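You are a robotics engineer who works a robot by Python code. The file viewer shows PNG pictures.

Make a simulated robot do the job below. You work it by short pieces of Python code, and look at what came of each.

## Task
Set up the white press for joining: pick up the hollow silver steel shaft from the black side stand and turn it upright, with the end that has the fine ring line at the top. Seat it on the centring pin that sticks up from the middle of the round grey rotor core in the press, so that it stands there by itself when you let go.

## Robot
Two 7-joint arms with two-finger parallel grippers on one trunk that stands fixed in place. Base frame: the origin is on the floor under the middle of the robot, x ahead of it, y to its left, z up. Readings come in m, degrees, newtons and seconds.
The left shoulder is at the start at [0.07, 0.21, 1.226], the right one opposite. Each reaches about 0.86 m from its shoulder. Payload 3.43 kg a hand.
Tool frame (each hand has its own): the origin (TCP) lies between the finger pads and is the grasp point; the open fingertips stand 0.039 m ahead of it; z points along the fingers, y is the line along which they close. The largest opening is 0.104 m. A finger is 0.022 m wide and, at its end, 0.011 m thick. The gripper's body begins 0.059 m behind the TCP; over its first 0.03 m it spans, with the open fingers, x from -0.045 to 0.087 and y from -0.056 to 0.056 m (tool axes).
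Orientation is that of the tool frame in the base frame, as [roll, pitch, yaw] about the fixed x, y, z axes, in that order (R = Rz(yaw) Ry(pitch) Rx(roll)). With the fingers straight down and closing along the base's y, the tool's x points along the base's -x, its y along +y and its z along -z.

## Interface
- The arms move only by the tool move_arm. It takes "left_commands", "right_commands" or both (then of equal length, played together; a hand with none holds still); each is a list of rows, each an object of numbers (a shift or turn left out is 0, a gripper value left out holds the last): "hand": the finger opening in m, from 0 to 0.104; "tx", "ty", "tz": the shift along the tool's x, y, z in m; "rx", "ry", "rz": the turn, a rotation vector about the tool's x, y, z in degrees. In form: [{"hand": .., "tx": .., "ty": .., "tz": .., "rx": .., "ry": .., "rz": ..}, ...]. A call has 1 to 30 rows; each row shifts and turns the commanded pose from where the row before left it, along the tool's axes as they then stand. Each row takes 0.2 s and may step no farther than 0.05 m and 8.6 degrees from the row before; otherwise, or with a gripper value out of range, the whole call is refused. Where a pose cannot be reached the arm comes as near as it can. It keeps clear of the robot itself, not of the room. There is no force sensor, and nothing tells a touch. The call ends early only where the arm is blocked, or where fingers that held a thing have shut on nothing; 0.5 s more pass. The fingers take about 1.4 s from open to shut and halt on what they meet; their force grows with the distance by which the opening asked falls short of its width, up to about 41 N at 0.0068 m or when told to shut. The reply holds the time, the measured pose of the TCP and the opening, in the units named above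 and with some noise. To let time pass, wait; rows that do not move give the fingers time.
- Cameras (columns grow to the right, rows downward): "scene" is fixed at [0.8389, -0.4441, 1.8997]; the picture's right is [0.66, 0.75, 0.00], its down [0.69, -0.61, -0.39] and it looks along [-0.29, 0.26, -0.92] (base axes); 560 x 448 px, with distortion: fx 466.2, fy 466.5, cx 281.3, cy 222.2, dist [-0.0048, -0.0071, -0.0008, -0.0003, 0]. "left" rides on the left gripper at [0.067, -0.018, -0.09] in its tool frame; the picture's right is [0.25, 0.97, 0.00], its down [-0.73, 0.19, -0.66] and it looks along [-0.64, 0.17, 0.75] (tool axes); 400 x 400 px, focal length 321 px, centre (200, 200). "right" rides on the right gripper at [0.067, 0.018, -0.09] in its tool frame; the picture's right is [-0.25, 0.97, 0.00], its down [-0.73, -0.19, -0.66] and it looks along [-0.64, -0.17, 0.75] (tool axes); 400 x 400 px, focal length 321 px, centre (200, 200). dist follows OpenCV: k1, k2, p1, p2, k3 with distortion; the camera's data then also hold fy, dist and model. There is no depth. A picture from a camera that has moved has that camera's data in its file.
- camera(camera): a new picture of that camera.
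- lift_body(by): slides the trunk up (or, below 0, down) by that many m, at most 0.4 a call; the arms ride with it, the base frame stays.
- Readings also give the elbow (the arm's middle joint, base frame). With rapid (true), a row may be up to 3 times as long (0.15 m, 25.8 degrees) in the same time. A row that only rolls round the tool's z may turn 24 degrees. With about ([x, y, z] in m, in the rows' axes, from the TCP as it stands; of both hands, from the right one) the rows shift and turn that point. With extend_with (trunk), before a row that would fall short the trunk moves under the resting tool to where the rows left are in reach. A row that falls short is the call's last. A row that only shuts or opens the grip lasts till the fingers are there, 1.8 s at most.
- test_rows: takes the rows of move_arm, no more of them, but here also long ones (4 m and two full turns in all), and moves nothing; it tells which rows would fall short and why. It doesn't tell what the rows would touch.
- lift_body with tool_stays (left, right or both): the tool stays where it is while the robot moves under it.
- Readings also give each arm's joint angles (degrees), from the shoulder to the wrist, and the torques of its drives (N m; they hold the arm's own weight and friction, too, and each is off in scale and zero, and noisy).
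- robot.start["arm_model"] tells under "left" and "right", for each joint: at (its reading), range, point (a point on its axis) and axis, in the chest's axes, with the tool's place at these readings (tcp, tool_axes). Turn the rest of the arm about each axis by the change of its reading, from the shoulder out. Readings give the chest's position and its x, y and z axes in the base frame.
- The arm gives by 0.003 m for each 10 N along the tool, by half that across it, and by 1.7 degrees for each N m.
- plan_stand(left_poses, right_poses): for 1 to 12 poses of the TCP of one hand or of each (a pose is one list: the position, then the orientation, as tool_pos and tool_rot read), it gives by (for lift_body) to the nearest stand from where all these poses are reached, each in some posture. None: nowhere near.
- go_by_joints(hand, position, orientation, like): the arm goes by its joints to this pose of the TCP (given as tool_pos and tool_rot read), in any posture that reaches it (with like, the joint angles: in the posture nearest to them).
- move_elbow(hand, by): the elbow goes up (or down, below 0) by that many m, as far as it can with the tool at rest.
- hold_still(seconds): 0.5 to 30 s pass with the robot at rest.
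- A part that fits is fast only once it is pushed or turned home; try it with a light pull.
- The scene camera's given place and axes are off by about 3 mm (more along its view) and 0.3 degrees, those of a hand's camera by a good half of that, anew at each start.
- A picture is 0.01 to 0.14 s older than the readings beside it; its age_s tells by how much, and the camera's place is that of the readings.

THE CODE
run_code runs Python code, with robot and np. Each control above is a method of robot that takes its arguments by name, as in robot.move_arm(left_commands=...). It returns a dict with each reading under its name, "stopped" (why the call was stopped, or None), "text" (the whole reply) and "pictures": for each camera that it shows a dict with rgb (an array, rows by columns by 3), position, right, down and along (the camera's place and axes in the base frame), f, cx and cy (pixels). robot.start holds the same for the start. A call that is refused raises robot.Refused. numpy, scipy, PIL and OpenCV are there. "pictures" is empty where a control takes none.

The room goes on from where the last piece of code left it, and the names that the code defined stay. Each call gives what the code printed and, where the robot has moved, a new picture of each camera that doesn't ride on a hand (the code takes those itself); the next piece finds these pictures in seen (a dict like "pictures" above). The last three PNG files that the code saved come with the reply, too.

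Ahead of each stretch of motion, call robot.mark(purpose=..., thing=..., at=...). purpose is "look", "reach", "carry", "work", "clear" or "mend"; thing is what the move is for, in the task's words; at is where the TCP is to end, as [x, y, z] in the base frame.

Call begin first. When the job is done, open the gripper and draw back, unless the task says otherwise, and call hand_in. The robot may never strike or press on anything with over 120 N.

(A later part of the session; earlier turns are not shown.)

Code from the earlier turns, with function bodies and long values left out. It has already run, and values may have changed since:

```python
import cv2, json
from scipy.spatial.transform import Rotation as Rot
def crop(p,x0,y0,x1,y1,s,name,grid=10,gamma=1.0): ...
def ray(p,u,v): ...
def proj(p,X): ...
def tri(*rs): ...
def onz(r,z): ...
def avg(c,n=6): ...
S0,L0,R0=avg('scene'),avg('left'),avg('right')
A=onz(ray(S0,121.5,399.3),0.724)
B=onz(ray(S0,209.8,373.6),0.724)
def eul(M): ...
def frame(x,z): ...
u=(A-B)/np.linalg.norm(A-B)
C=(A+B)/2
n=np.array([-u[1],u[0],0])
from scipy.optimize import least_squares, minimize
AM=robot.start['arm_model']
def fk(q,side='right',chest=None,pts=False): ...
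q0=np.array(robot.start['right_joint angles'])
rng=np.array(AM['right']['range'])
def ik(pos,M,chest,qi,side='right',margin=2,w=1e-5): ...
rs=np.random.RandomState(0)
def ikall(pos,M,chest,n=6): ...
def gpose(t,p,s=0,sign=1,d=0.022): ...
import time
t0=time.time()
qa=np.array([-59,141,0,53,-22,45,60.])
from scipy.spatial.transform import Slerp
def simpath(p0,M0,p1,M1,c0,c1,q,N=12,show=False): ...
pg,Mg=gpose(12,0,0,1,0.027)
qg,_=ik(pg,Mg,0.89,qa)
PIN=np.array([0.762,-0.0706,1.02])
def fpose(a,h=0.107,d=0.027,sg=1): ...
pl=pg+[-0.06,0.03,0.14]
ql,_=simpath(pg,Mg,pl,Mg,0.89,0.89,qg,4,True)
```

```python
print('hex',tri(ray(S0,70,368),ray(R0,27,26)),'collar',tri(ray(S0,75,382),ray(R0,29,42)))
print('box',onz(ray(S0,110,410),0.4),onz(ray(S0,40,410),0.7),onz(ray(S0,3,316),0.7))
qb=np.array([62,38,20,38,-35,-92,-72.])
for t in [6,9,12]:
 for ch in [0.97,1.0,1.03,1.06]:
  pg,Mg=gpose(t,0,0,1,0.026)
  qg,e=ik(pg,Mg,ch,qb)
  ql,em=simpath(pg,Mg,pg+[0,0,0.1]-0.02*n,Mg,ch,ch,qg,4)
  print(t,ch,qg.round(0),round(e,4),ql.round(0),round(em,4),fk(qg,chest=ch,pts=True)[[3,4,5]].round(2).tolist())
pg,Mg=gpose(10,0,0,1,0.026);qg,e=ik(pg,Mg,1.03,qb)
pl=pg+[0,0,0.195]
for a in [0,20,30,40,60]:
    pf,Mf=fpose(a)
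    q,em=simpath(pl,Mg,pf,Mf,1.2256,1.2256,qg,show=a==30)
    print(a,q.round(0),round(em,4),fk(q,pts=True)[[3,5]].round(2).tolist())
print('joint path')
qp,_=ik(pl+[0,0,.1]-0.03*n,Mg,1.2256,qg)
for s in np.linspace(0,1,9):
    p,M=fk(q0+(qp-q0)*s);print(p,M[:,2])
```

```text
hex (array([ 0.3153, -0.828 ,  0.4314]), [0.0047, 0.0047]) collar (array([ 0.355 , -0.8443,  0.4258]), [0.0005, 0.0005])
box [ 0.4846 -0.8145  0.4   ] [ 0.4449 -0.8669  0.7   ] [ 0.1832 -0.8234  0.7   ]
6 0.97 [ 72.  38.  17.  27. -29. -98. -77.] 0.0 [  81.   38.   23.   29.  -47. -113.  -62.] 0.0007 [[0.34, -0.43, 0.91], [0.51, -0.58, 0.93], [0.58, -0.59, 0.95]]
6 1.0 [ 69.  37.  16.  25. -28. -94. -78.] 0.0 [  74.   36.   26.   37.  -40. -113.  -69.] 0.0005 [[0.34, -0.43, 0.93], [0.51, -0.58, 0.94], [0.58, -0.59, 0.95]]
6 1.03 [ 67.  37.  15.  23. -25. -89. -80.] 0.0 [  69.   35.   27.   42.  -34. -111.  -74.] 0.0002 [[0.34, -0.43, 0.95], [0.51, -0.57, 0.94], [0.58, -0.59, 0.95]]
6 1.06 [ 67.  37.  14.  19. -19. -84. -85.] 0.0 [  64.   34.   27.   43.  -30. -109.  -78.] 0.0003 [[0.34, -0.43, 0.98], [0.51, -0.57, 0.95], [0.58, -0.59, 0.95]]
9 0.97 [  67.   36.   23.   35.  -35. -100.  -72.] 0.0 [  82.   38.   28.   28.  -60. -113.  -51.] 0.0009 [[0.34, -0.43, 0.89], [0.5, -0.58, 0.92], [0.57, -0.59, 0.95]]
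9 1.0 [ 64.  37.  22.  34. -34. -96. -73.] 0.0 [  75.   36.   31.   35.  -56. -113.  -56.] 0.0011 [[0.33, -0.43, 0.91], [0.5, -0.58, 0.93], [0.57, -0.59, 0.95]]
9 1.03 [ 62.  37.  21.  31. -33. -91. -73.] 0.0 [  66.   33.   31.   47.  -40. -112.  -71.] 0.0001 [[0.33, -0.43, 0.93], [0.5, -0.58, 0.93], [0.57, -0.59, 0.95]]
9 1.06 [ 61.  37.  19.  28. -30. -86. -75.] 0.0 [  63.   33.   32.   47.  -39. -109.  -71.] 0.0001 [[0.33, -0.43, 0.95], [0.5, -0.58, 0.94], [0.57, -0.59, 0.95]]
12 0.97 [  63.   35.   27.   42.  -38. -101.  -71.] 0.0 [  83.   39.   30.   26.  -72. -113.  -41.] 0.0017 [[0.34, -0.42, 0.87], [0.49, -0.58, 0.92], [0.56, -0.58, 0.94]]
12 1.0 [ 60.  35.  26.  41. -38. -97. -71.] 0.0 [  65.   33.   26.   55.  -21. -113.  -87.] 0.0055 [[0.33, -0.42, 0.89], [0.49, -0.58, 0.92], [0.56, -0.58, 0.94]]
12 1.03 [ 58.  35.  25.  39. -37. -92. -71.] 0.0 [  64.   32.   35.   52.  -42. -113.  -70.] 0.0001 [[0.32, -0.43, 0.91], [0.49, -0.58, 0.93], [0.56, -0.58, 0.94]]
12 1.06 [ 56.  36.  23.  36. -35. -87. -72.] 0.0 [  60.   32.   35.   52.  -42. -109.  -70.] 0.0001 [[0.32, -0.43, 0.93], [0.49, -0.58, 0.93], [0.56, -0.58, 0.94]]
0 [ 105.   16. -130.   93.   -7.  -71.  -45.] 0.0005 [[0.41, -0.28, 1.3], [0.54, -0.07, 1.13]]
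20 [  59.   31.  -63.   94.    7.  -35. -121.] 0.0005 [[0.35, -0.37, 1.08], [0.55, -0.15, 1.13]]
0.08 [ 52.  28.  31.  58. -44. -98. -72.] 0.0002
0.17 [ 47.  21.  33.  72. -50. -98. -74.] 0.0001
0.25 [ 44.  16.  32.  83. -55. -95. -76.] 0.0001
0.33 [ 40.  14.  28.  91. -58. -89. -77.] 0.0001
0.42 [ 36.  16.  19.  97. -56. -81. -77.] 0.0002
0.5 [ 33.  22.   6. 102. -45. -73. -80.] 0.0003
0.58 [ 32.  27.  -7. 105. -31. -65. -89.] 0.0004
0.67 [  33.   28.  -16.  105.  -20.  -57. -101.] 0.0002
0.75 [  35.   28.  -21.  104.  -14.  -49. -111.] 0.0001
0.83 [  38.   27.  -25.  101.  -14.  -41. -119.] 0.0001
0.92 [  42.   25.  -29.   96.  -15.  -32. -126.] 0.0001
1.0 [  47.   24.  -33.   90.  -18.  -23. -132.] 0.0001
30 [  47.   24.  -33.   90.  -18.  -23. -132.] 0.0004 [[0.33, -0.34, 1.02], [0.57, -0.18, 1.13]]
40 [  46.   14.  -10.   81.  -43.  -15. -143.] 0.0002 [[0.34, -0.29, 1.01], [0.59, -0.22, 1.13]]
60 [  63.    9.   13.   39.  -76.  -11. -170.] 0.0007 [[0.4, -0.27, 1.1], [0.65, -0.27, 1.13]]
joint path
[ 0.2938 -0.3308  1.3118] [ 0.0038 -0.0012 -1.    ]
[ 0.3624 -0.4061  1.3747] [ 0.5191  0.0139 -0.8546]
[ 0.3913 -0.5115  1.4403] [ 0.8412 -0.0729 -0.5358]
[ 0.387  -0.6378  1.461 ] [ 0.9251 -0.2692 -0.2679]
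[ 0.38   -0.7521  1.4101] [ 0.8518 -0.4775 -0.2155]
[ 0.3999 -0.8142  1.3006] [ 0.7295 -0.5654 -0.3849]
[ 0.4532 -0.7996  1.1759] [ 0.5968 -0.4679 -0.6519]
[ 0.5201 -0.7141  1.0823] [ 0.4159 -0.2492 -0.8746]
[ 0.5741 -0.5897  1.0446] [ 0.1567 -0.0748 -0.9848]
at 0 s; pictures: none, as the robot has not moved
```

```python
def pose(r,side='right'):
    return np.array(r[side+'_tool_pos']),Rot.from_euler('xyz',r[side+'_tool_rot'],degrees=True).as_matrix()
def row(p0,M0,p1,M1,hand=None):
    t=M0.T@(p1-p0);rv=Rot.from_matrix(M0.T@M1).as_rotvec(degrees=True)
    d=dict(tx=t[0],ty=t[1],tz=t[2],rx=rv[0],ry=rv[1],rz=rv[2]);d={k:float(v) for k,v in d.items()}
    if hand is not None:d['hand']=float(hand)
    return d
def rows(ps): return [row(*ps[i],*ps[i+1]) for i in range(len(ps)-1)]
p0,M0=pose(robot.start)
for t,dz in [(12,0.33),(10,0.2)]:
    pg,Mg=gpose(t,0,0,1,0.026);pg=pg+[0,0,dz]
    pf,Mf=fpose(35)
    print(robot.test_rows(right_commands=rows([(p0,M0),(pg-0.08*Mg[:,2],Mg),(pg,Mg)]))['text'])
    print(robot.test_rows(right_commands=rows([(p0,M0),(pg-0.08*Mg[:,2],Mg),(pg,Mg),(pf+[0,0,.05],Mf),(pf,Mf)]))['text'])
for t in [6,8,10,11,12,13]:
    pg,Mg=gpose(t,0,0,1,0.026)
    print(t,[robot.plan_stand(right_poses=[list(pg+[0,0,dz])+list(eul(Mg))])['text'] for dz in [0.16,0.2,0.24,0.28]])
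```

```text
every row is in reach
right hand would fall short: row 3, 4 (row 3: joint 1, 2 at its end (1 is at the shoulder); short by 0.044 m and 12.0 degrees; another posture of the arm reaches the last pose; with extend_with the robot looks for a place from which the rows are in reach)
right hand would fall short: row 2 (row 2: joint 1 at its end (1 is at the shoulder); short by 0.037 m and 0.0 degrees; another posture of the arm reaches the last pose; with extend_with the robot looks for a place from which the rows are in reach)
right hand would fall short: row 2, 3, 4 (row 2: joint 1 at its end (1 is at the shoulder); short by 0.037 m and 0.0 degrees; another posture of the arm reaches the last pose; with extend_with the robot looks for a place from which the rows are in reach)
6 ['by: None', 'by: None', 'by: None', 'by: None']
8 ['by: None', 'by: None', 'by: None', 'by: None']
10 ['by: None', 'by: None', 'by: None', 'by: None']
11 ['by: -0.1', 'by: -0.1', 'by: None', 'by: 0.0']
12 ['by: -0.1', 'by: -0.1', 'by: 0.0', 'by: 0.0']
13 ['by: -0.1', 'by: 0.0', 'by: 0.0', 'by: 0.0']
at 0 s; pictures: scene
```

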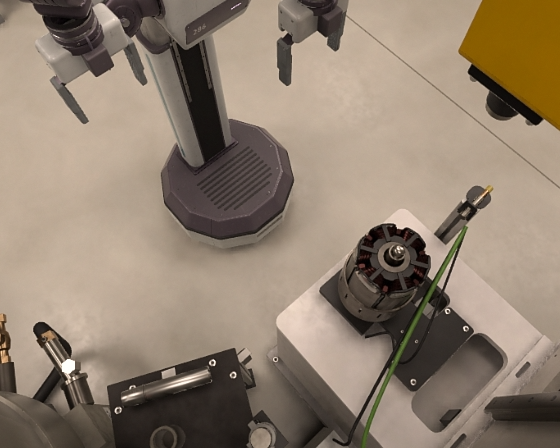

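```python
for t,dz in [(10,0.36),(9,0.36),(8,0.37),(6,0.37)]:
    pg,Mg=gpose(t,0,0,1,0.026);pg=pg+[0,0,dz]
    print(t,robot.test_rows(right_commands=rows([(p0,M0),(pg-0.08*Mg[:,2],Mg),(pg,Mg)]))['text'],ik(pg,Mg,1.2256,qa,margin=.5))
for ch in [1.0,1.025,1.05]:
  for b in [0,0.06,0.08,0.1]:
    pg,Mg=gpose(12,0,0,1,0.026)
    print(ch,b,ik(pg-b*Mg[:,2],Mg,ch,qb))
```

```text
10 right hand would fall short: row 1, 2 (row 1: joint 2 at its end (1 is at the shoulder); short by 0.064 m and 10.0 degrees; another posture of the arm reaches the last pose; with extend_with the robot looks for a place from which the rows are in reach) (array([-59.1281, 145.8912,  -6.7547,  39.6132, -21.7416,  64.5266,
        60.7865]), np.float64(2.9110847251581054e-06))
9 right hand would fall short: row 1, 2 (row 1: joint 2, 5 at its end (1 is at the shoulder); short by 0.074 m and 11.0 degrees; another posture of the arm reaches the last pose; with extend_with the robot looks for a place from which the rows are in reach) (array([-60.6002, 146.116 ,  -7.368 ,  37.083 , -20.5803,  67.1488,
        61.6191]), np.float64(3.6899790974900506e-06))
8 right hand would fall short: row 1, 2 (row 1: joint 2, 5 at its end (1 is at the shoulder); short by 0.1 m and 15.0 degrees; another posture of the arm reaches the last pose; with extend_with the robot looks for a place from which the rows are in reach) (array([-61.099 , 146.5   , -10.452 ,  34.4699, -14.5055,  71.1105,
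        66.5648]), np.float64(2.233181746652203e-05))
6 right hand would fall short: row 1, 2 (row 1: joint 2, 5 at its end (1 is at the shoulder); short by 0.124 m and 19.0 degrees; another posture of the arm reaches the last pose; with extend_with the robot looks for a place from which the rows are in reach) (array([-65.5   , 146.4019,  -9.8663,  26.6533, -14.2544,  77.4644,
        66.5673]), np.float64(9.332947778076168e-06))
1.0 0 (array([ 60.4191,  35.0983,  26.4895,  40.7648, -37.5598, -96.7628,
       -70.6558]), np.float64(9.712542467848279e-07))
1.0 0.06 (array([  63.2704,   32.7417,   31.6279,   49.678 ,  -38.0187, -108.8337,
        -72.7643]), np.float64(1.919944703240211e-06))
1.0 0.08 (array([  64.6538,   32.1885,   32.2615,   51.881 ,  -37.2845, -112.1764,
        -73.9522]), np.float64(2.0414012677726996e-06))
1.0 0.1 (array([  76.3925,   37.4257,   34.9049,   31.4648,  -72.3178, -113.    ,
        -42.0747]), np.float64(1.4645169609350896e-05))
1.025 0 (array([ 58.4002,  35.3144,  25.4132,  39.1134, -36.8377, -92.9471,
       -70.6422]), np.float64(7.300465630432506e-07))
1.025 0.06 (array([  60.5871,   32.7004,   31.9728,   49.1952,  -38.7387, -105.9433,
        -71.9171]), np.float64(1.9208487424084786e-06))
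1.025 0.08 (array([  61.8019,   31.9867,   33.0203,   51.8232,  -38.0999, -109.604 ,
        -73.1926]), np.float64(2.0838513510382794e-06))
1.025 0.1 (array([  68.7129,   33.9699,   37.8741,   42.6777,  -61.5059, -113.    ,
        -53.6219]), np.float64(2.813467425971055e-05))
1.05 0 (array([ 56.7259,  35.546 ,  23.8957,  36.9269, -35.4337, -88.8189,
       -71.1275]), np.float64(3.772233281215009e-07))
1.05 0.06 (array([  58.1225,   32.837 ,   31.8053,   48.1748,  -39.3059, -102.6428,
        -70.9934]), np.float64(1.86578932655e-06))
1.05 0.08 (array([  59.1591,   31.9585,   33.3442,   51.2207,  -38.8977, -106.649 ,
        -72.2557]), np.float64(2.0838019167232425e-06))
1.05 0.1 (array([  60.3996,   31.2449,   34.2978,   53.862 ,  -38.1145, -110.2828,
        -73.6656]), np.float64(2.2198508336554294e-06))
at 0 s; pictures: scene
```

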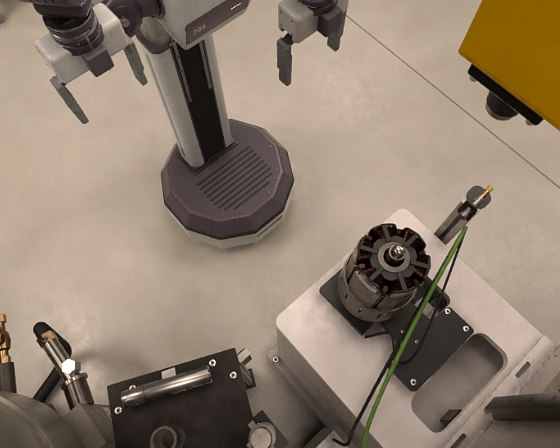

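```python
pg,Mg=gpose(12,0,0,1,0.026)
pp=pg-0.08*Mg[:,2]
robot.mark(purpose='reach',thing='hollow silver steel shaft',at=[float(v) for v in pp])
try:
    r=robot.go_by_joints(hand='right',position=[float(v) for v in pp+[0,0,0.2]],orientation=[float(v) for v in eul(Mg)],like=[60,32,28,53,-28,-108,-82])
    print(r['text'])
except robot.Refused as e: print('refused',e)
```

```text
t: 6.0
left_tool_pos: [0.4449, -0.0292, 1.2895]
left_tool_rot: [179.9, -0.2, 180.0]
left_gripper_width: 0.1041
left_joint angles: [158.0, -5.9, -132.4, 85.7, -40.0, 70.7, -171.8]
left_joint torques: [19.42, 7.85, -0.33, -7.77, -0.03, -0.13, -0.06]
left_elbow: [0.2194, 0.1516, 1.5438]
right_tool_pos: [0.5841, -0.5952, 1.0279]
right_tool_rot: [-168.1, 0.1, -115.7]
right_gripper_width: 0.1038
right_joint angles: [59.9, 31.0, 30.8, 57.0, -26.8, -111.2, -82.4]
right_joint torques: [18.75, 7.19, -0.92, 7.18, 0.09, 0.28, -0.07]
right_elbow: [0.3398, -0.4082, 1.0995]
trunk travel left (down, up): [-0.72, 0.22]
chest position: [0.0043, -0.0021, 1.2262]
chest axes: [[1.0, 0.0, -0.0038], [0.0, 1.0, 0.0022], [0.0038, -0.0022, 1.0]]
at 6 s; pictures: scene
```

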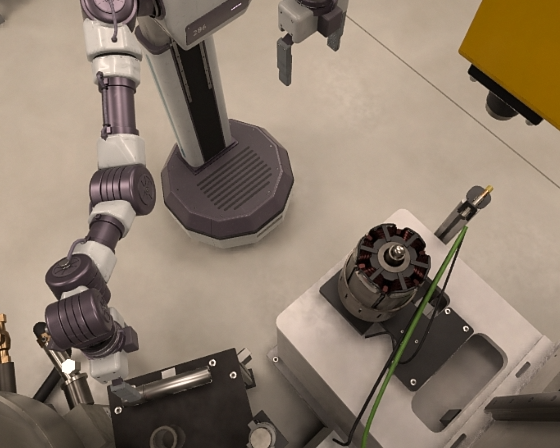

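```python
R1=avg('right',4)
crop(R1,0,0,400,400,3,'a.png',grid=20)
p1,M1=pose(r)
for t in [6,8,10,12]:
  for dz in [0.18,0.2,0.22]:
    pg_,Mg_=gpose(t,0,0,1,0.026);pg_=pg_+[0,0,dz]
    pf,Mf=fpose(30)
    print(t,dz,robot.test_rows(right_commands=rows([(p1,M1),(pg_,Mg_),(p1,M1),(pf+[0,0,.05],Mf),(pf,Mf)]))['text'])
print(proj(R1,A),proj(R1,B))
```

```text
6 0.18 every row is in reach
6 0.2 every row is in reach
6 0.22 every row is in reach
8 0.18 every row is in reach
8 0.2 every row is in reach
8 0.22 every row is in reach
10 0.18 every row is in reach
10 0.2 every row is in reach
10 0.22 every row is in reach
12 0.18 every row is in reach
12 0.2 every row is in reach
12 0.22 every row is in reach
[ 215.215  -148.6245] [253.3094  92.8034]
at 6 s; pictures: scene, a.png
```

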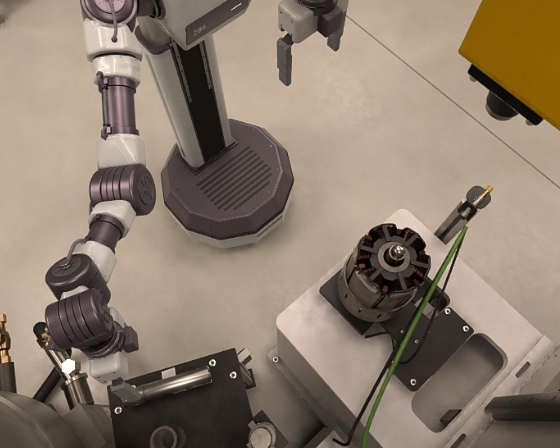

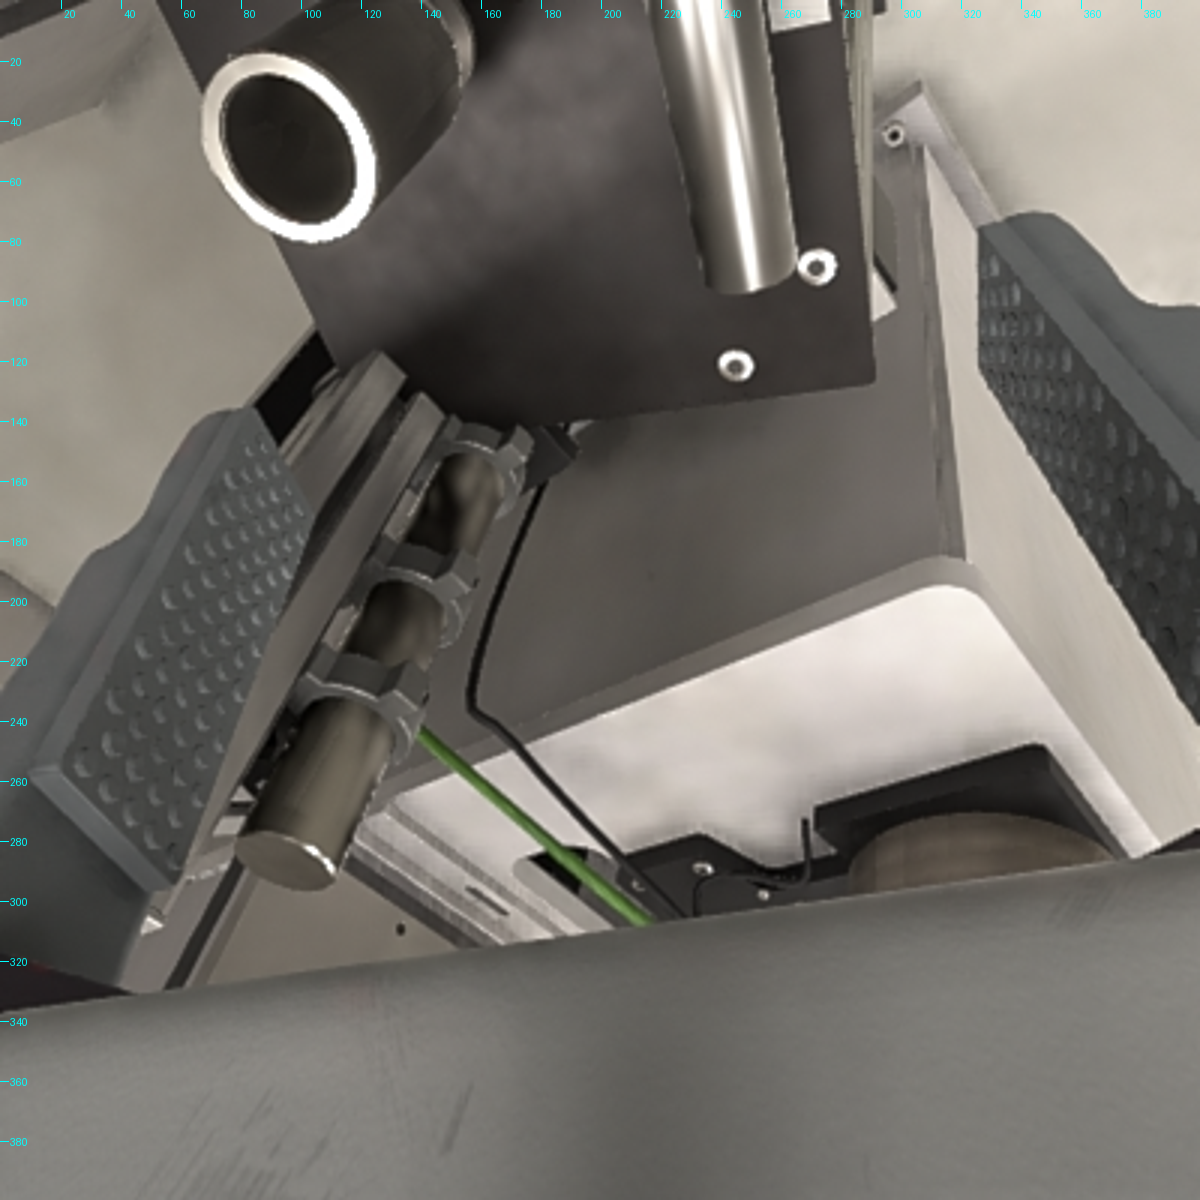

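```python
for nm,a,b,c in [('screw1',(212,362.2),(173.7,149.3),(271.7,88.5)),('screw2',(232.7,374.6),(187.5,165.7),(244.8,121.5)),('corner',(234.5,347.5),(199,146),(291.5,127.3)),('tube',(163,440),(115,217),(96,48.5)),('sens',(262,436),(191,280),(94.5,286.5))]:
    print(nm,tri(ray(S0,*a),ray(R0,*b),ray(R1,*c)),tri(ray(R0,*b),ray(R1,*c)))
r=robot.lift_body(by=-0.2);print(r['text'])
R2=avg('right',4);L2=avg('left',6)
crop(R2,0,0,400,400,3,'a.png',grid=20);crop(L2,0,0,400,400,2,'b.png',grid=20)
print(proj(R2,C),proj(R2,B))
```

```text
screw1 (array([ 0.6326, -0.4901,  0.7029]), [0.0029, 0.0008, 0.0036]) (array([ 0.6363, -0.4906,  0.697 ]), [0.0008, 0.0008])
screw2 (array([ 0.6891, -0.4703,  0.7034]), [0.0028, 0.0008, 0.0034]) (array([ 0.6932, -0.4706,  0.6976]), [0.0006, 0.0006])
corner (array([ 0.6412, -0.4258,  0.7003]), [0.0026, 0.0007, 0.0031]) (array([ 0.644 , -0.4259,  0.6961]), [0.0011, 0.0011])
tube (array([ 0.709 , -0.6592,  0.828 ]), [0.0017, 0.0015, 0.0029]) (array([ 0.7159, -0.6626,  0.8195]), [0.0003, 0.0003])
sens (array([ 0.8404, -0.4965,  0.9516]), [0.0053, 0.0009, 0.0048]) (array([ 0.8452, -0.4989,  0.9493]), [0.0014, 0.0014])
t: 9.1
left_tool_pos: [0.445, -0.0284, 1.0903]
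left_tool_rot: [179.9, -0.2, 180.0]
left_gripper_width: 0.1041
left_joint angles: [158.1, -6.0, -132.7, 85.5, -39.7, 70.9, -171.7]
left_joint torques: [18.87, 7.66, -0.02, -7.58, 0.05, -0.25, -0.07]
left_elbow: [0.2206, 0.1495, 1.3465]
right_tool_pos: [0.5847, -0.5945, 0.8284]
right_tool_rot: [-168.1, 0.2, -115.7]
right_gripper_width: 0.1038
right_joint angles: [60.1, 31.0, 30.9, 56.7, -27.4, -111.2, -81.9]
right_joint torques: [18.42, 7.36, -1.0, 6.98, 0.21, 0.36, -0.04]
right_elbow: [0.3395, -0.4067, 0.8995]
trunk travel left (down, up): [-0.52, 0.42]
chest position: [0.0051, -0.0023, 1.025]
chest axes: [[1.0, 0.0, -0.0037], [0.0, 1.0, 0.0022], [0.0037, -0.0022, 1.0]]
[200.2927  72.9881] [233.6754 201.2251]
at 9 s; pictures: scene, a.png, b.png
```

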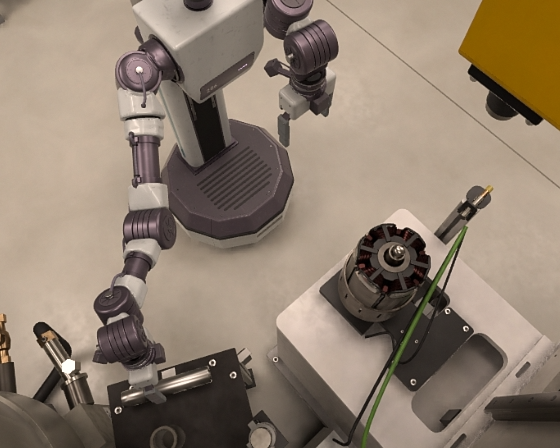

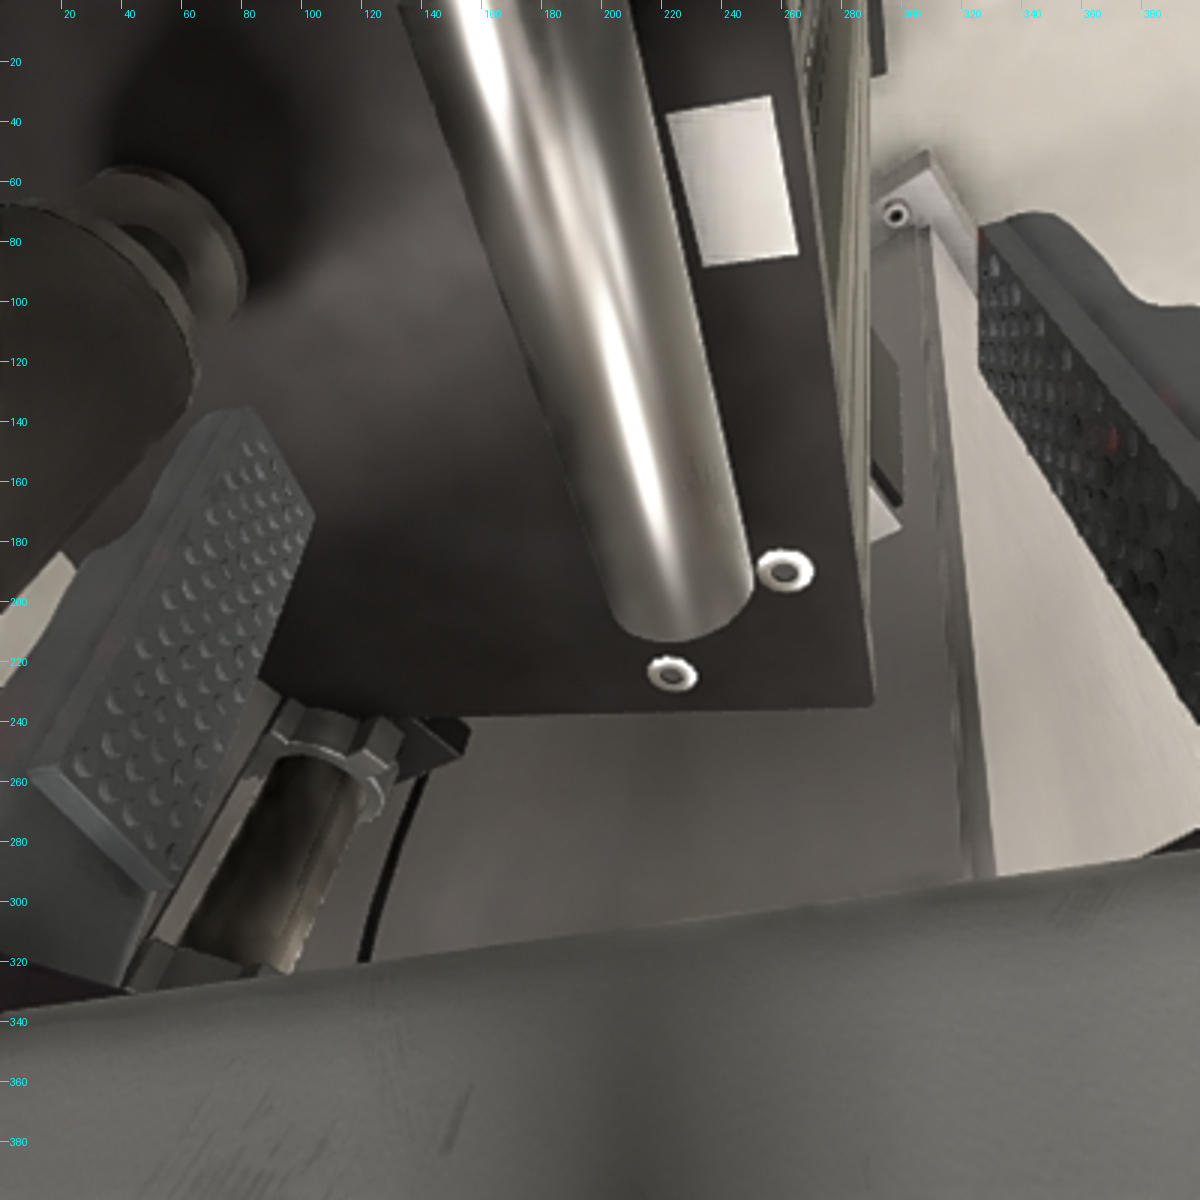

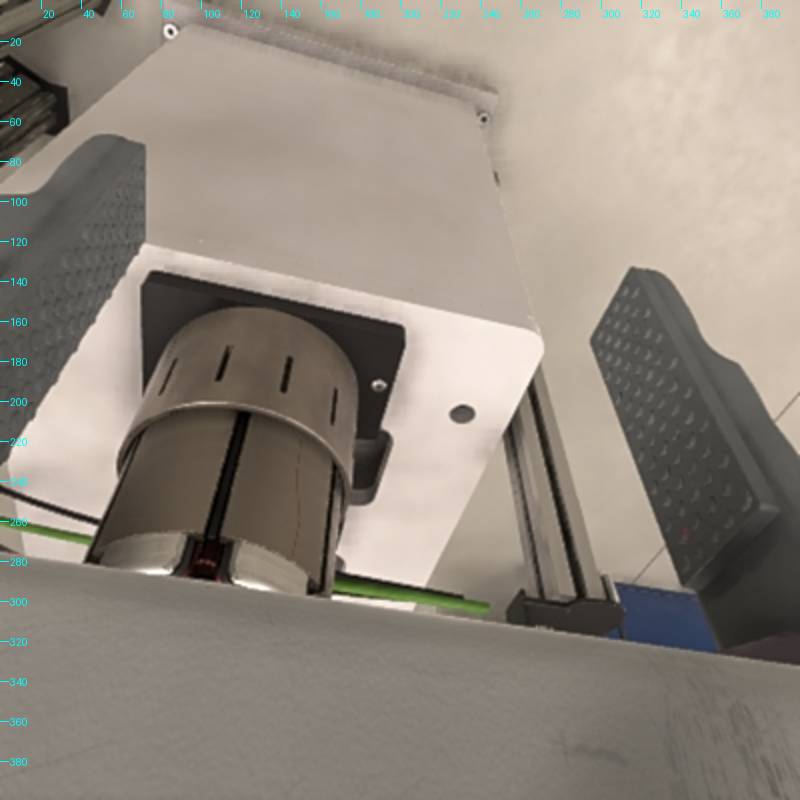

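```python
from scipy.ndimage import map_coordinates, gaussian_filter
for p in [R0,R1,R2,L0,L2]: p['cx']=p['cy']=199.5
obs={'screw1':{'S0':(212,362.2),'R0':(173.7,149.3),'R1':(271.7,88.3),'R2':(261.2,189.6)},
'screw2':{'S0':(232.7,374.6),'R0':(187.5,165.7),'R1':(244.8,121.3),'R2':(223.7,224.2)},
'corner':{'S0':(234.5,347.5),'R0':(199,146),'R1':(291.5,127),'R2':(291.2,235.2)},
'lab1':{'S0':(174.5,366.5),'R0':(137.7,137.5),'R1':(276,8),'R2':(265.7,84.2)},
'lab2':{'S0':(161,371.7),'R0':(123.3,136.2),'R2':(256.2,31.2)},
'lab3':{'R0':(137,145.7),'R1':(257,11.2),'R2':(234,88.5)},
'lab4':{'R0':(122.8,144.2),'R2':(221.7,37.5)},
'tube':{'S0':(163,440),'R0':(115,217),'R1':(96,48.5)},
'pscrew':{'S0':(275.2,359.2),'R0':(225.2,63.8),'R1':(297.7,44.3),'R2':(298.2,71),'L0':(100.5,2.7),'L2':(84.6,15.2)},
'pscrew2':{'R0':(357.7,27.7),'L0':(237.2,42),'L2':(241.5,59)},
'ring':{'S0':(393.4,256.6),'L0':(125.5,212.3)}}
cams=dict(S0=S0,R0=R0,R1=R1,R2=R2,L0=L0,L2=L2)
def corr(p,d):
    Mc=np.stack([p['right'],p['down'],p['along']],1)
    q=dict(p);q['position']=p['position']+Mc@d[:3]
    M2=Mc@cv2.Rodrigues(np.radians(np.array(d[3:],float)))[0]
    q['right'],q['down'],q['along']=M2.T
    return q
def ba(obs,cams):
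    names=list(obs);cn=list(cams)
    X0=np.array([tri(*[ray(cams[c],*uv) for c,uv in obs[k].items()])[0] for k in names])
    def un(x):
        m={k:x[6*i:6*i+6] for i,k in enumerate('SRL')}
        e={c:x[18+6*i:24+6*i] for i,c in enumerate(cn)}
        return m,e,x[18+6*len(cn):].reshape(-1,3)
    def f(x):
        m,e,X=un(x);cc={c:corr(cams[c],m[c[0]]+e[c]) for c in cn}
        res=[(proj(cc[c],X[i])-uv)/0.4 for i,k in enumerate(names) for c,uv in obs[k].items()]
        res+=[m['S']/np.array([.003,.003,.005,.3,.3,.3]),m['R']/np.array([.0017]*3+[.17]*3),m['L']/np.array([.0017]*3+[.17]*3)]
        res+=[e[c]/np.array([.0007]*3+[.08]*3) for c in cn]
        return np.concatenate(res)
    s=least_squares(f,np.r_[np.zeros(18+6*len(cn)),X0.ravel()],x_scale='jac')
    m,e,X=un(s.x);sd=np.sqrt(np.diag(np.linalg.inv(s.jac.T@s.jac)));_,_,sX=un(sd)
    print('cost',s.cost,m);print(e)
    for i,k in enumerate(names):print(k,X[i],sX[i])
    return m,{c:corr(cams[c],m[c[0]]+e[c]) for c in cn},dict(zip(names,X))
mnt,cc,XX=ba(obs,cams)
for k in ['screw1','screw2','corner','lab1','lab3']: print(k,tri(ray(R1,*obs[k]['R1']),ray(R2,*obs[k]['R2'])))
crop(R2,110,0,290,230,5,'a.png',gamma=.6)
```

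```text
cost 9.843044720150514 {'S': array([-0.0007,  0.0008, -0.0006, -0.2257,  0.1509, -0.0189]), 'R': array([ 0.0005,  0.0005,  0.0005, -0.0819, -0.065 , -0.0457]), 'L': array([ 0.0009,  0.0003, -0.0002,  0.0541,  0.1   , -0.0355])}
{'S0': array([-0.    ,  0.    , -0.    , -0.016 ,  0.0107, -0.0013]), 'R0': array([-0.    ,  0.0001,  0.0002, -0.0212, -0.0332,  0.0193]), 'R1': array([-0.0002, -0.    , -0.0002, -0.0068, -0.015 , -0.0186]), 'R2': array([ 0.0004, -0.    ,  0.0001,  0.0098,  0.0338, -0.0108]), 'L0': array([ 0.0001,  0.    , -0.    ,  0.0081, -0.0039, -0.0088]), 'L2': array([ 0.0001, -0.    , -0.    ,  0.0038,  0.0261,  0.001 ])}
screw1 [ 0.6365 -0.4907  0.7026] [0.0012 0.0013 0.0024]
screw2 [ 0.693  -0.4707  0.7023] [0.0013 0.0013 0.0023]
corner [ 0.6446 -0.4263  0.7011] [0.0012 0.0013 0.0023]
lab1 [ 0.584  -0.5664  0.7004] [0.0012 0.0013 0.0027]
lab2 [ 0.5704 -0.598   0.7025] [0.0013 0.0013 0.0029]
lab3 [ 0.6026 -0.5766  0.7017] [0.0013 0.0013 0.0029]
lab4 [ 0.5884 -0.6081  0.705 ] [0.0014 0.0014 0.0033]
tube [ 0.7133 -0.6608  0.8257] [0.0015 0.0014 0.0025]
pscrew [ 0.6785 -0.3274  0.0589] [0.0018 0.0019 0.0062]
pscrew2 [0.6795 0.1869 0.0509] [0.0046 0.0052 0.0161]
ring [ 0.7665 -0.0702  0.9866] [0.002  0.0016 0.0026]
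screw1 (array([ 0.6355, -0.4922,  0.7037]), [0.0006, 0.0006])
screw2 (array([ 0.6918, -0.4722,  0.7031]), [0.0006, 0.0006])
corner (array([ 0.6433, -0.4283,  0.7026]), [0.0007, 0.0007])
lab1 (array([ 0.5839, -0.5667,  0.6989]), [0.0005, 0.0005])
lab3 (array([ 0.6014, -0.5779,  0.7036]), [0.0007, 0.0007])
at 9 s; pictures: a.png
```

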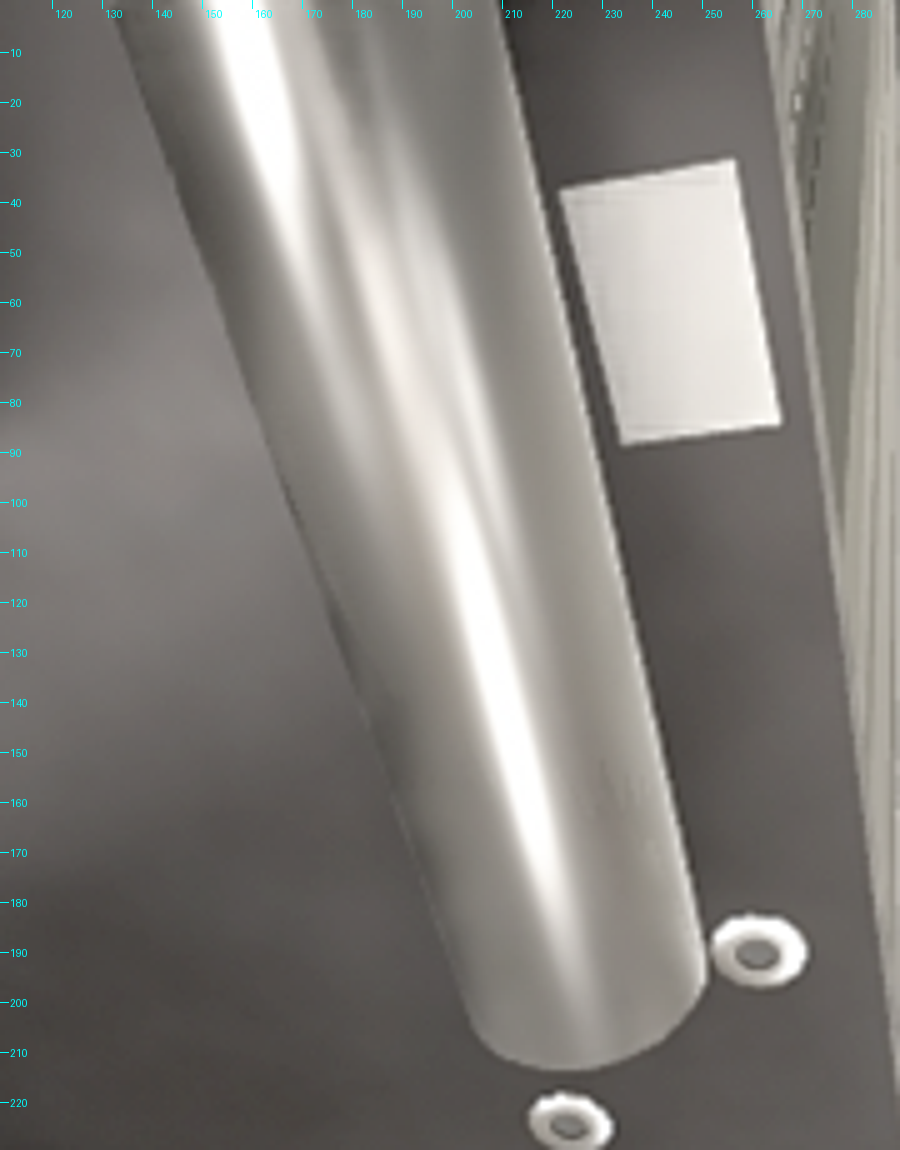

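```python
sil={'R2':[(132.3,0),(147,41.5),(163,87),(187.5,158),(203,202),(209,0),(219,45),(230,97),(240,146),(250,193)],
'R1':[(213,0),(233.3,93),(254,0),(265.3,86)],'S0':[(143,384),(207,365.3),(175,393),(210,382.5)],'R0':[(104,143.3),(168,152.3),(106,160),(165,167)]}
def fc(x):
    c=C+n*x[0]+[0,0,x[1]];a=u+n*x[2];a/=np.linalg.norm(a);res=[]
    for k,l in sil.items():
        for uv in l:
            o,d=ray(cc[k],*uv);w=np.cross(d,a);w/=np.linalg.norm(w)
            res.append((abs((c-o)@w)-x[3])/np.linalg.norm(c-o)*cc[k]['f'])
    return res
s=least_squares(fc,[.004,0,0,.02]);print(s.x,np.round(s.fun,1))
C2=C+n*s.x[0]+[0,0,s.x[1]];u2=u+n*s.x[2];u2/=np.linalg.norm(u2);rad=s.x[3]
def hitcyl(r_,c,a,rad):
    o,d=r_;oo=o-c;op=oo-a*(oo@a);dp=d-a*(d@a)
    t=np.roots([dp@dp,2*op@dp,op@op-rad**2]).real.min();return (oo+t*d)@a
print(C2,u2,[hitcyl(ray(cc['R2'],*uv),C2,u2,rad) for uv in [(222,213.3),(235,210.8),(210,211),(245,204)]])
print([hitcyl(ray(cc['S0'],*uv),C2,u2,rad) for uv in [(120.8,400),(210.2,375),(143.7,392.8)]])
```

```text
[ 0.0065 -0.0058  0.0047  0.02  ] [ 0.  -0.1 -0.2  0.1  0.  -0.1  0.2  0.1 -0.5 -0.6  1.  -0.1  0.8  0.6
  0.5  0.3 -0.1 -0.1 -0.4  0.6  0.4 -1.5]
[ 0.611  -0.6074  0.7182] [-0.4263 -0.9046  0.    ] [np.float64(-0.10752862128978065), np.float64(-0.10775252906582253), np.float64(-0.10778953795611326), np.float64(-0.10735613580885545)]
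[np.float64(0.10321990595976624), np.float64(-0.10941154210800925), np.float64(0.04915392370242722)]
at 9 s; pictures: none, as the robot has not moved
```

```python
u=u2;n=np.array([-u[1],u[0],0]);C=C2-0.002*u;C[2]=0.7195
def seg(p0,M0,p1,M1,N,ease=True):
    sl=Slerp([0,1],Rot.from_matrix([M0,M1]));ss=np.linspace(0,1,N+1)
    if ease: ss=0.5-0.5*np.cos(np.pi*ss)
    return [(p0+(p1-p0)*s,sl(min(s,1)).as_matrix()) for s in ss]
def meas(side='right',k=4):
    rr=[robot.camera(camera='left') for i in range(k)]
    ps=[pose(x,side) for x in rr]
    return np.mean([p for p,_ in ps],0),Rot.from_matrix([m for _,m in ps]).mean().as_matrix()
pg,Mg=gpose(6.5,0,0,1,0.026)
pc,Mc=pose(r)
rw=rows(seg(pc,Mc,pg,Mg,8))
for x in rw:x['hand']=0.062
robot.mark(purpose='reach',thing='hollow silver steel shaft',at=[float(v) for v in pg])
r=robot.move_arm(right_commands=rw);print(r['text']);print(pg,eul(Mg))
R3=avg('right',3);R3['cx']=R3['cy']=199.5
crop(R3,0,0,400,400,3,'a.png',grid=20,gamma=.8)
```

```text
t: 11.8
left_tool_pos: [0.4452, -0.0285, 1.0899]
left_tool_rot: [179.9, -0.2, 180.0]
left_gripper_width: 0.1041
left_joint angles: [158.1, -6.0, -132.7, 85.6, -39.7, 70.9, -171.7]
left_joint torques: [19.42, 7.26, -0.71, -7.79, -0.04, -0.21, -0.11]
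left_elbow: [0.2206, 0.1495, 1.3465]
right_tool_pos: [0.6105, -0.6043, 0.7453]
right_tool_rot: [-173.3, -0.2, -115.1]
right_gripper_width: 0.0618
right_joint angles: [66.3, 36.0, 16.1, 26.2, -19.6, -90.5, -84.5]
right_joint torques: [19.49, 6.2, 0.65, 8.2, 0.1, 0.14, -0.03]
right_elbow: [0.3391, -0.426, 0.9375]
right joints allow a turn about the tool's z of: [300.0, -90.0]
trunk travel left (down, up): [-0.52, 0.42]
chest position: [0.0053, -0.0024, 1.0249]
chest axes: [[1.0, 0.0, -0.0039], [0.0, 1.0, 0.0024], [0.0039, -0.0024, 1.0]]
[ 0.6092 -0.6043  0.7453] [-173.5       0.     -115.2348]
at 12 s; pictures: scene, a.png
```

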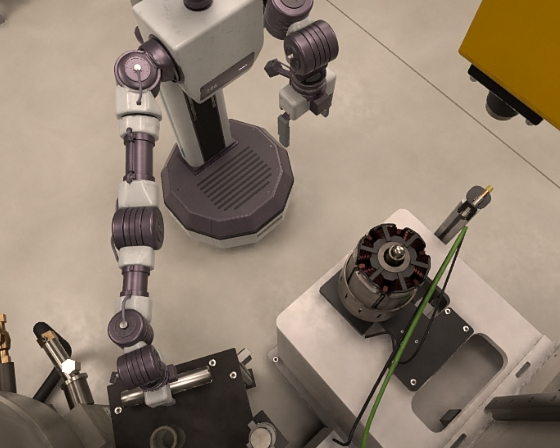

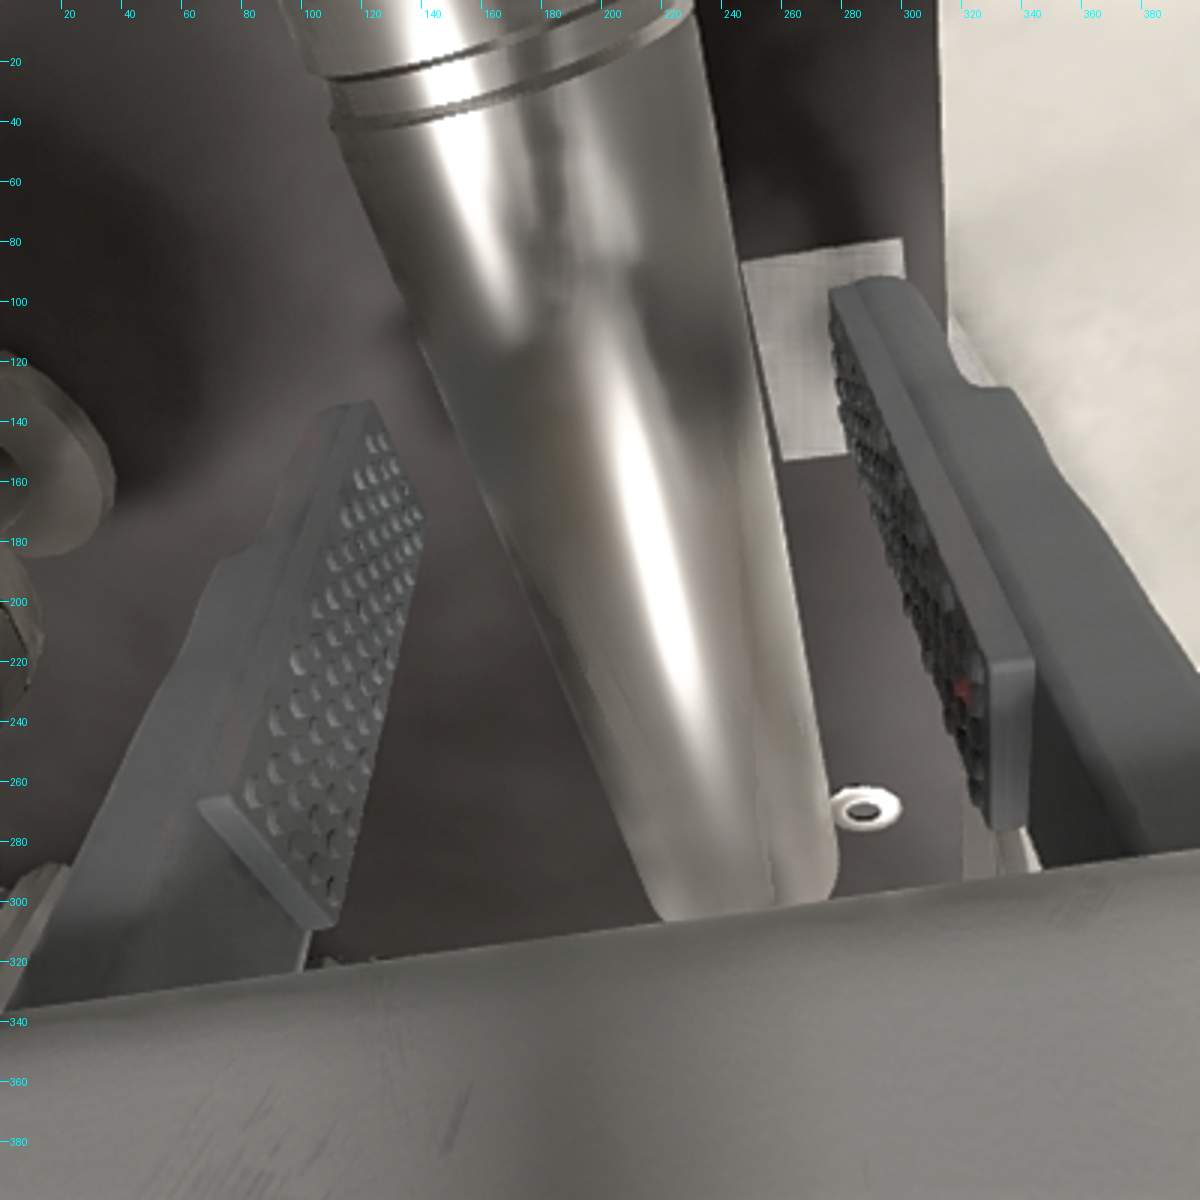

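```python
def toolcam(p,pt,Mt):
    q=dict(p);q['position']=Mt.T@(p['position']-pt)
    for k in ['right','down','along']:q[k]=Mt.T@p[k]
    return q
rr=[robot.camera(camera='right') for i in range(5)]
tc=[toolcam(x['pictures']['right'],*pose(x)) for x in rr]
TC=dict(tc[0]);TC['cx']=TC['cy']=199.5
for k in ['position','right','down','along']:TC[k]=np.mean([q[k] for q in tc],0)
TC=corr(TC,mnt['R'])
def inhand(pts,rad=0.02):
    def f(x):
        c=np.array([0,x[0],x[1]]);a=np.array([1,x[2],x[3]]);a/=np.linalg.norm(a);res=[]
        for uv in pts:
            o,d=ray(TC,*uv);w=np.cross(d,a);w/=np.linalg.norm(w);res.append((abs((c-o)@w)-rad)*2500)
        return res
    s=least_squares(f,[0,.026,0,0],loss='soft_l1',f_scale=.4);return s.x,np.round(s.fun,1)
x,res=inhand([(114,55),(138,110),(165,176),(199,256),(218,300),(232,15),(246,90),(259,165),(271,235),(278.3,278)])
print(x,res)
if abs(x[0])<.003 and x[1]<.030:
    r=robot.move_arm(right_commands=[{'hand':0.0}]);print(r['text'])
    R4=avg('right',3);crop(R4,0,0,400,400,3,'a.png',grid=20,gamma=.8)
```

```text
Traceback (most recent call last):
  File "code17", line 7, in <module>
    tc=[toolcam(x['pictures']['right'],*pose(x)) for x in rr]
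                                        ~~~~^^^
  File "code9", line 3, in pose
    return np.array(r[side+'_tool_pos']),Rot.from_euler('xyz',r[side+'_tool_rot'],degrees=True).as_matrix()
                    ~^^^^^^^^^^^^^^^^^^
KeyError: 'right_tool_pos'
at 12 s; pictures: none, as the robot has not moved
```

```python
print([ (x['pictures']['right']['position'],x['pictures']['right']['along']) for x in rr])
tc=[toolcam(R3,*pose(r)),toolcam(R0,*pose(robot.start)),toolcam(R1,p1,M1),toolcam(R2,pc,Mc)]
for q in tc:print([q[k] for k in ['position','right','down','along']])
TC0=dict(tc[0])
for k in ['position','right','down','along']:TC0[k]=np.mean([q[k] for q in tc],0)
TC=corr(TC0,mnt['R'])
def inhand(pts,rad=0.02):
    def f(x):
        c=np.array([0,x[0],x[1]]);a=np.array([1,x[2],x[3]]);a/=np.linalg.norm(a);res=[]
        for uv in pts:
            o,d=ray(TC,*uv);w=np.cross(d,a);w/=np.linalg.norm(w);res.append((abs((c-o)@w)-rad)*2500)
        return res
    s=least_squares(f,[0,.026,0,0],loss='soft_l1',f_scale=.4);return s.x,np.round(s.fun,1)
x,res=inhand([(114,55),(138,110),(165,176),(199,256),(218,300),(232,15),(246,90),(259,165),(271,235),(278.3,278)])
print(x,res)
if abs(x[0])<.003 and x[1]<.030:
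    r=robot.move_arm(right_commands=[{'hand':0.0}]);print(r['text'])
    R4=avg('right',3);crop(R4,0,0,400,400,3,'a.png',grid=20,gamma=.8)
```

```text
[(array([ 0.5569, -0.6556,  0.8321]), array([ 0.4974,  0.4665, -0.7313])), (array([ 0.5569, -0.6556,  0.8321]), array([ 0.4974,  0.4665, -0.7313])), (array([ 0.5569, -0.6556,  0.8321]), array([ 0.4974,  0.4665, -0.7313])), (array([ 0.5569, -0.6556,  0.8321]), array([ 0.4974,  0.4665, -0.7313])), (array([ 0.5569, -0.6556,  0.8321]), array([ 0.4974,  0.4665, -0.7313]))]
[array([ 0.0695,  0.0165, -0.0891]), array([-0.2515,  0.9679,  0.0006]), array([-0.7295, -0.1891, -0.6574]), array([-0.636 , -0.1658,  0.7536])]
[array([ 0.0684,  0.0163, -0.0914]), array([-0.2536,  0.9674, -0.0004]), array([-0.7297, -0.1915, -0.6564]), array([-0.6349, -0.1661,  0.7545])]
[array([ 0.0677,  0.016 , -0.0899]), array([-0.2505,  0.9681, -0.0014]), array([-0.7302, -0.19  , -0.6563]), array([-0.6357, -0.1633,  0.7545])]
[array([ 0.0674,  0.016 , -0.0902]), array([-0.2518,  0.9678, -0.0021]), array([-0.7315, -0.1918, -0.6545]), array([-0.6337, -0.1632,  0.7561])]
[ 0.001   0.0244 -0.0046 -0.0129] [ 0.  -0.5  0.3  0.3 -0.2 -0.5  0.2  0.2  0.1 -0.2]
t: 13.0
left_tool_pos: [0.4452, -0.0285, 1.0898]
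left_tool_rot: [179.9, -0.3, 180.0]
left_gripper_width: 0.1041
left_joint angles: [158.1, -6.0, -132.7, 85.5, -39.7, 70.9, -171.7]
left_joint torques: [19.77, 7.14, -0.19, -7.72, -0.02, -0.15, -0.05]
left_elbow: [0.2206, 0.1495, 1.3465]
right_tool_pos: [0.6109, -0.6043, 0.7451]
right_tool_rot: [-173.9, -0.1, -114.9]
right_gripper_width: 0.04
right_joint angles: [67.8, 36.3, 14.8, 23.6, -18.3, -89.6, -85.5]
right_joint torques: [20.67, 6.65, 0.62, 9.16, 0.17, 0.63, -0.04]
right_elbow: [0.3444, -0.4239, 0.9472]
right joints allow a turn about the tool's z of: [300.0, -90.0]
trunk travel left (down, up): [-0.52, 0.42]
chest position: [0.0053, -0.0023, 1.0249]
chest axes: [[1.0, 0.0, -0.0039], [0.0, 1.0, 0.0023], [0.0039, -0.0023, 1.0]]
at 13 s; pictures: scene, a.png
```

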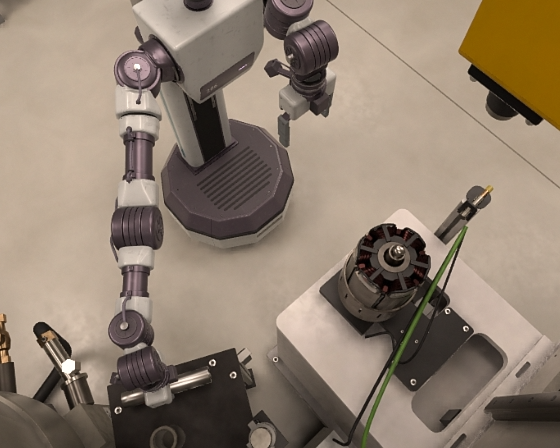

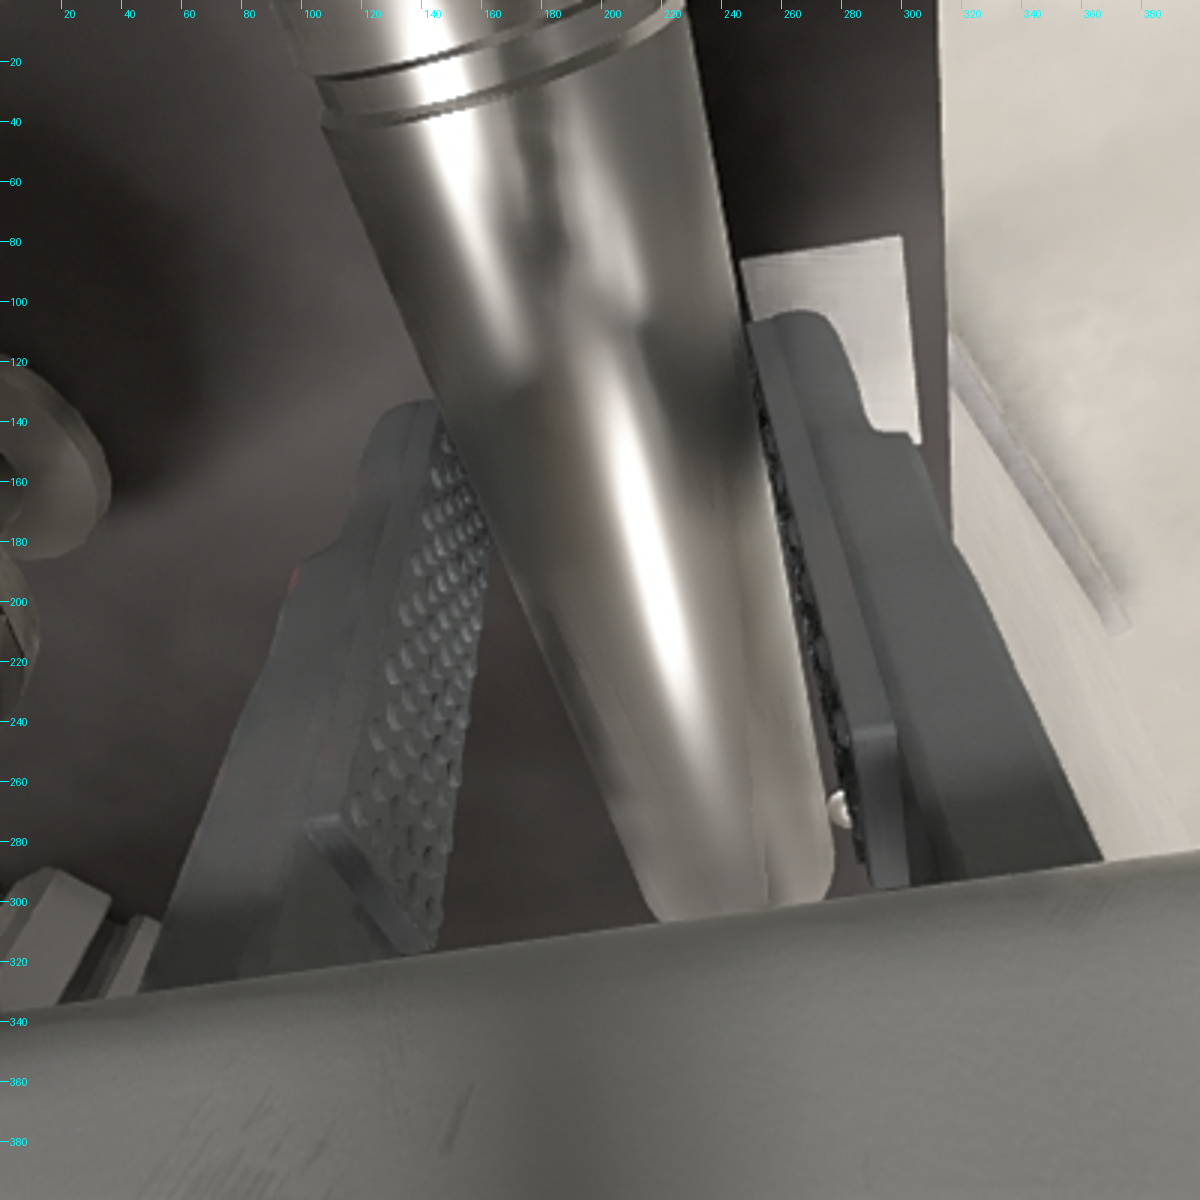

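```python
PIN=np.array([0.7665,-0.0702,1.015])
pf,Mf=fpose(30,d=0.0245)
robot.mark(purpose='carry',thing='hollow silver steel shaft',at=[float(v) for v in pf])
r=robot.lift_body(by=0.2);print(r['text'])
R5=avg('right',3);L5=avg('left',8)
for p in [R4,R5,L5]:p['cx']=p['cy']=199.5
crop(R5,0,0,400,400,3,'a.png',grid=20,gamma=.8)
crop(L5,100,192,150,242,18,'b.png',grid=5,gamma=.6)
```

```text
t: 16.1
left_tool_pos: [0.4471, -0.029, 1.2875]
left_tool_rot: [179.8, -0.3, 180.0]
left_gripper_width: 0.1041
left_joint angles: [158.2, -5.7, -132.5, 86.0, -39.8, 70.6, -171.6]
left_joint torques: [20.13, 7.39, -0.28, -7.99, -0.11, -0.17, -0.06]
left_elbow: [0.222, 0.1533, 1.5451]
right_tool_pos: [0.612, -0.6056, 0.9427]
right_tool_rot: [-173.8, -0.3, -115.1]
right_gripper_width: 0.04
right_joint angles: [66.7, 36.1, 15.9, 25.6, -19.6, -90.5, -84.4]
right_joint torques: [25.3, 8.24, 0.9, 11.56, 0.04, 0.32, -0.05]
right_elbow: [0.3395, -0.4261, 1.1422]
trunk travel left (down, up): [-0.72, 0.22]
chest position: [0.0062, -0.0045, 1.2247]
chest axes: [[1.0, 0.0, -0.0053], [0.0, 1.0, 0.0038], [0.0053, -0.0038, 1.0]]
at 16 s; pictures: scene, a.png, b.png
```

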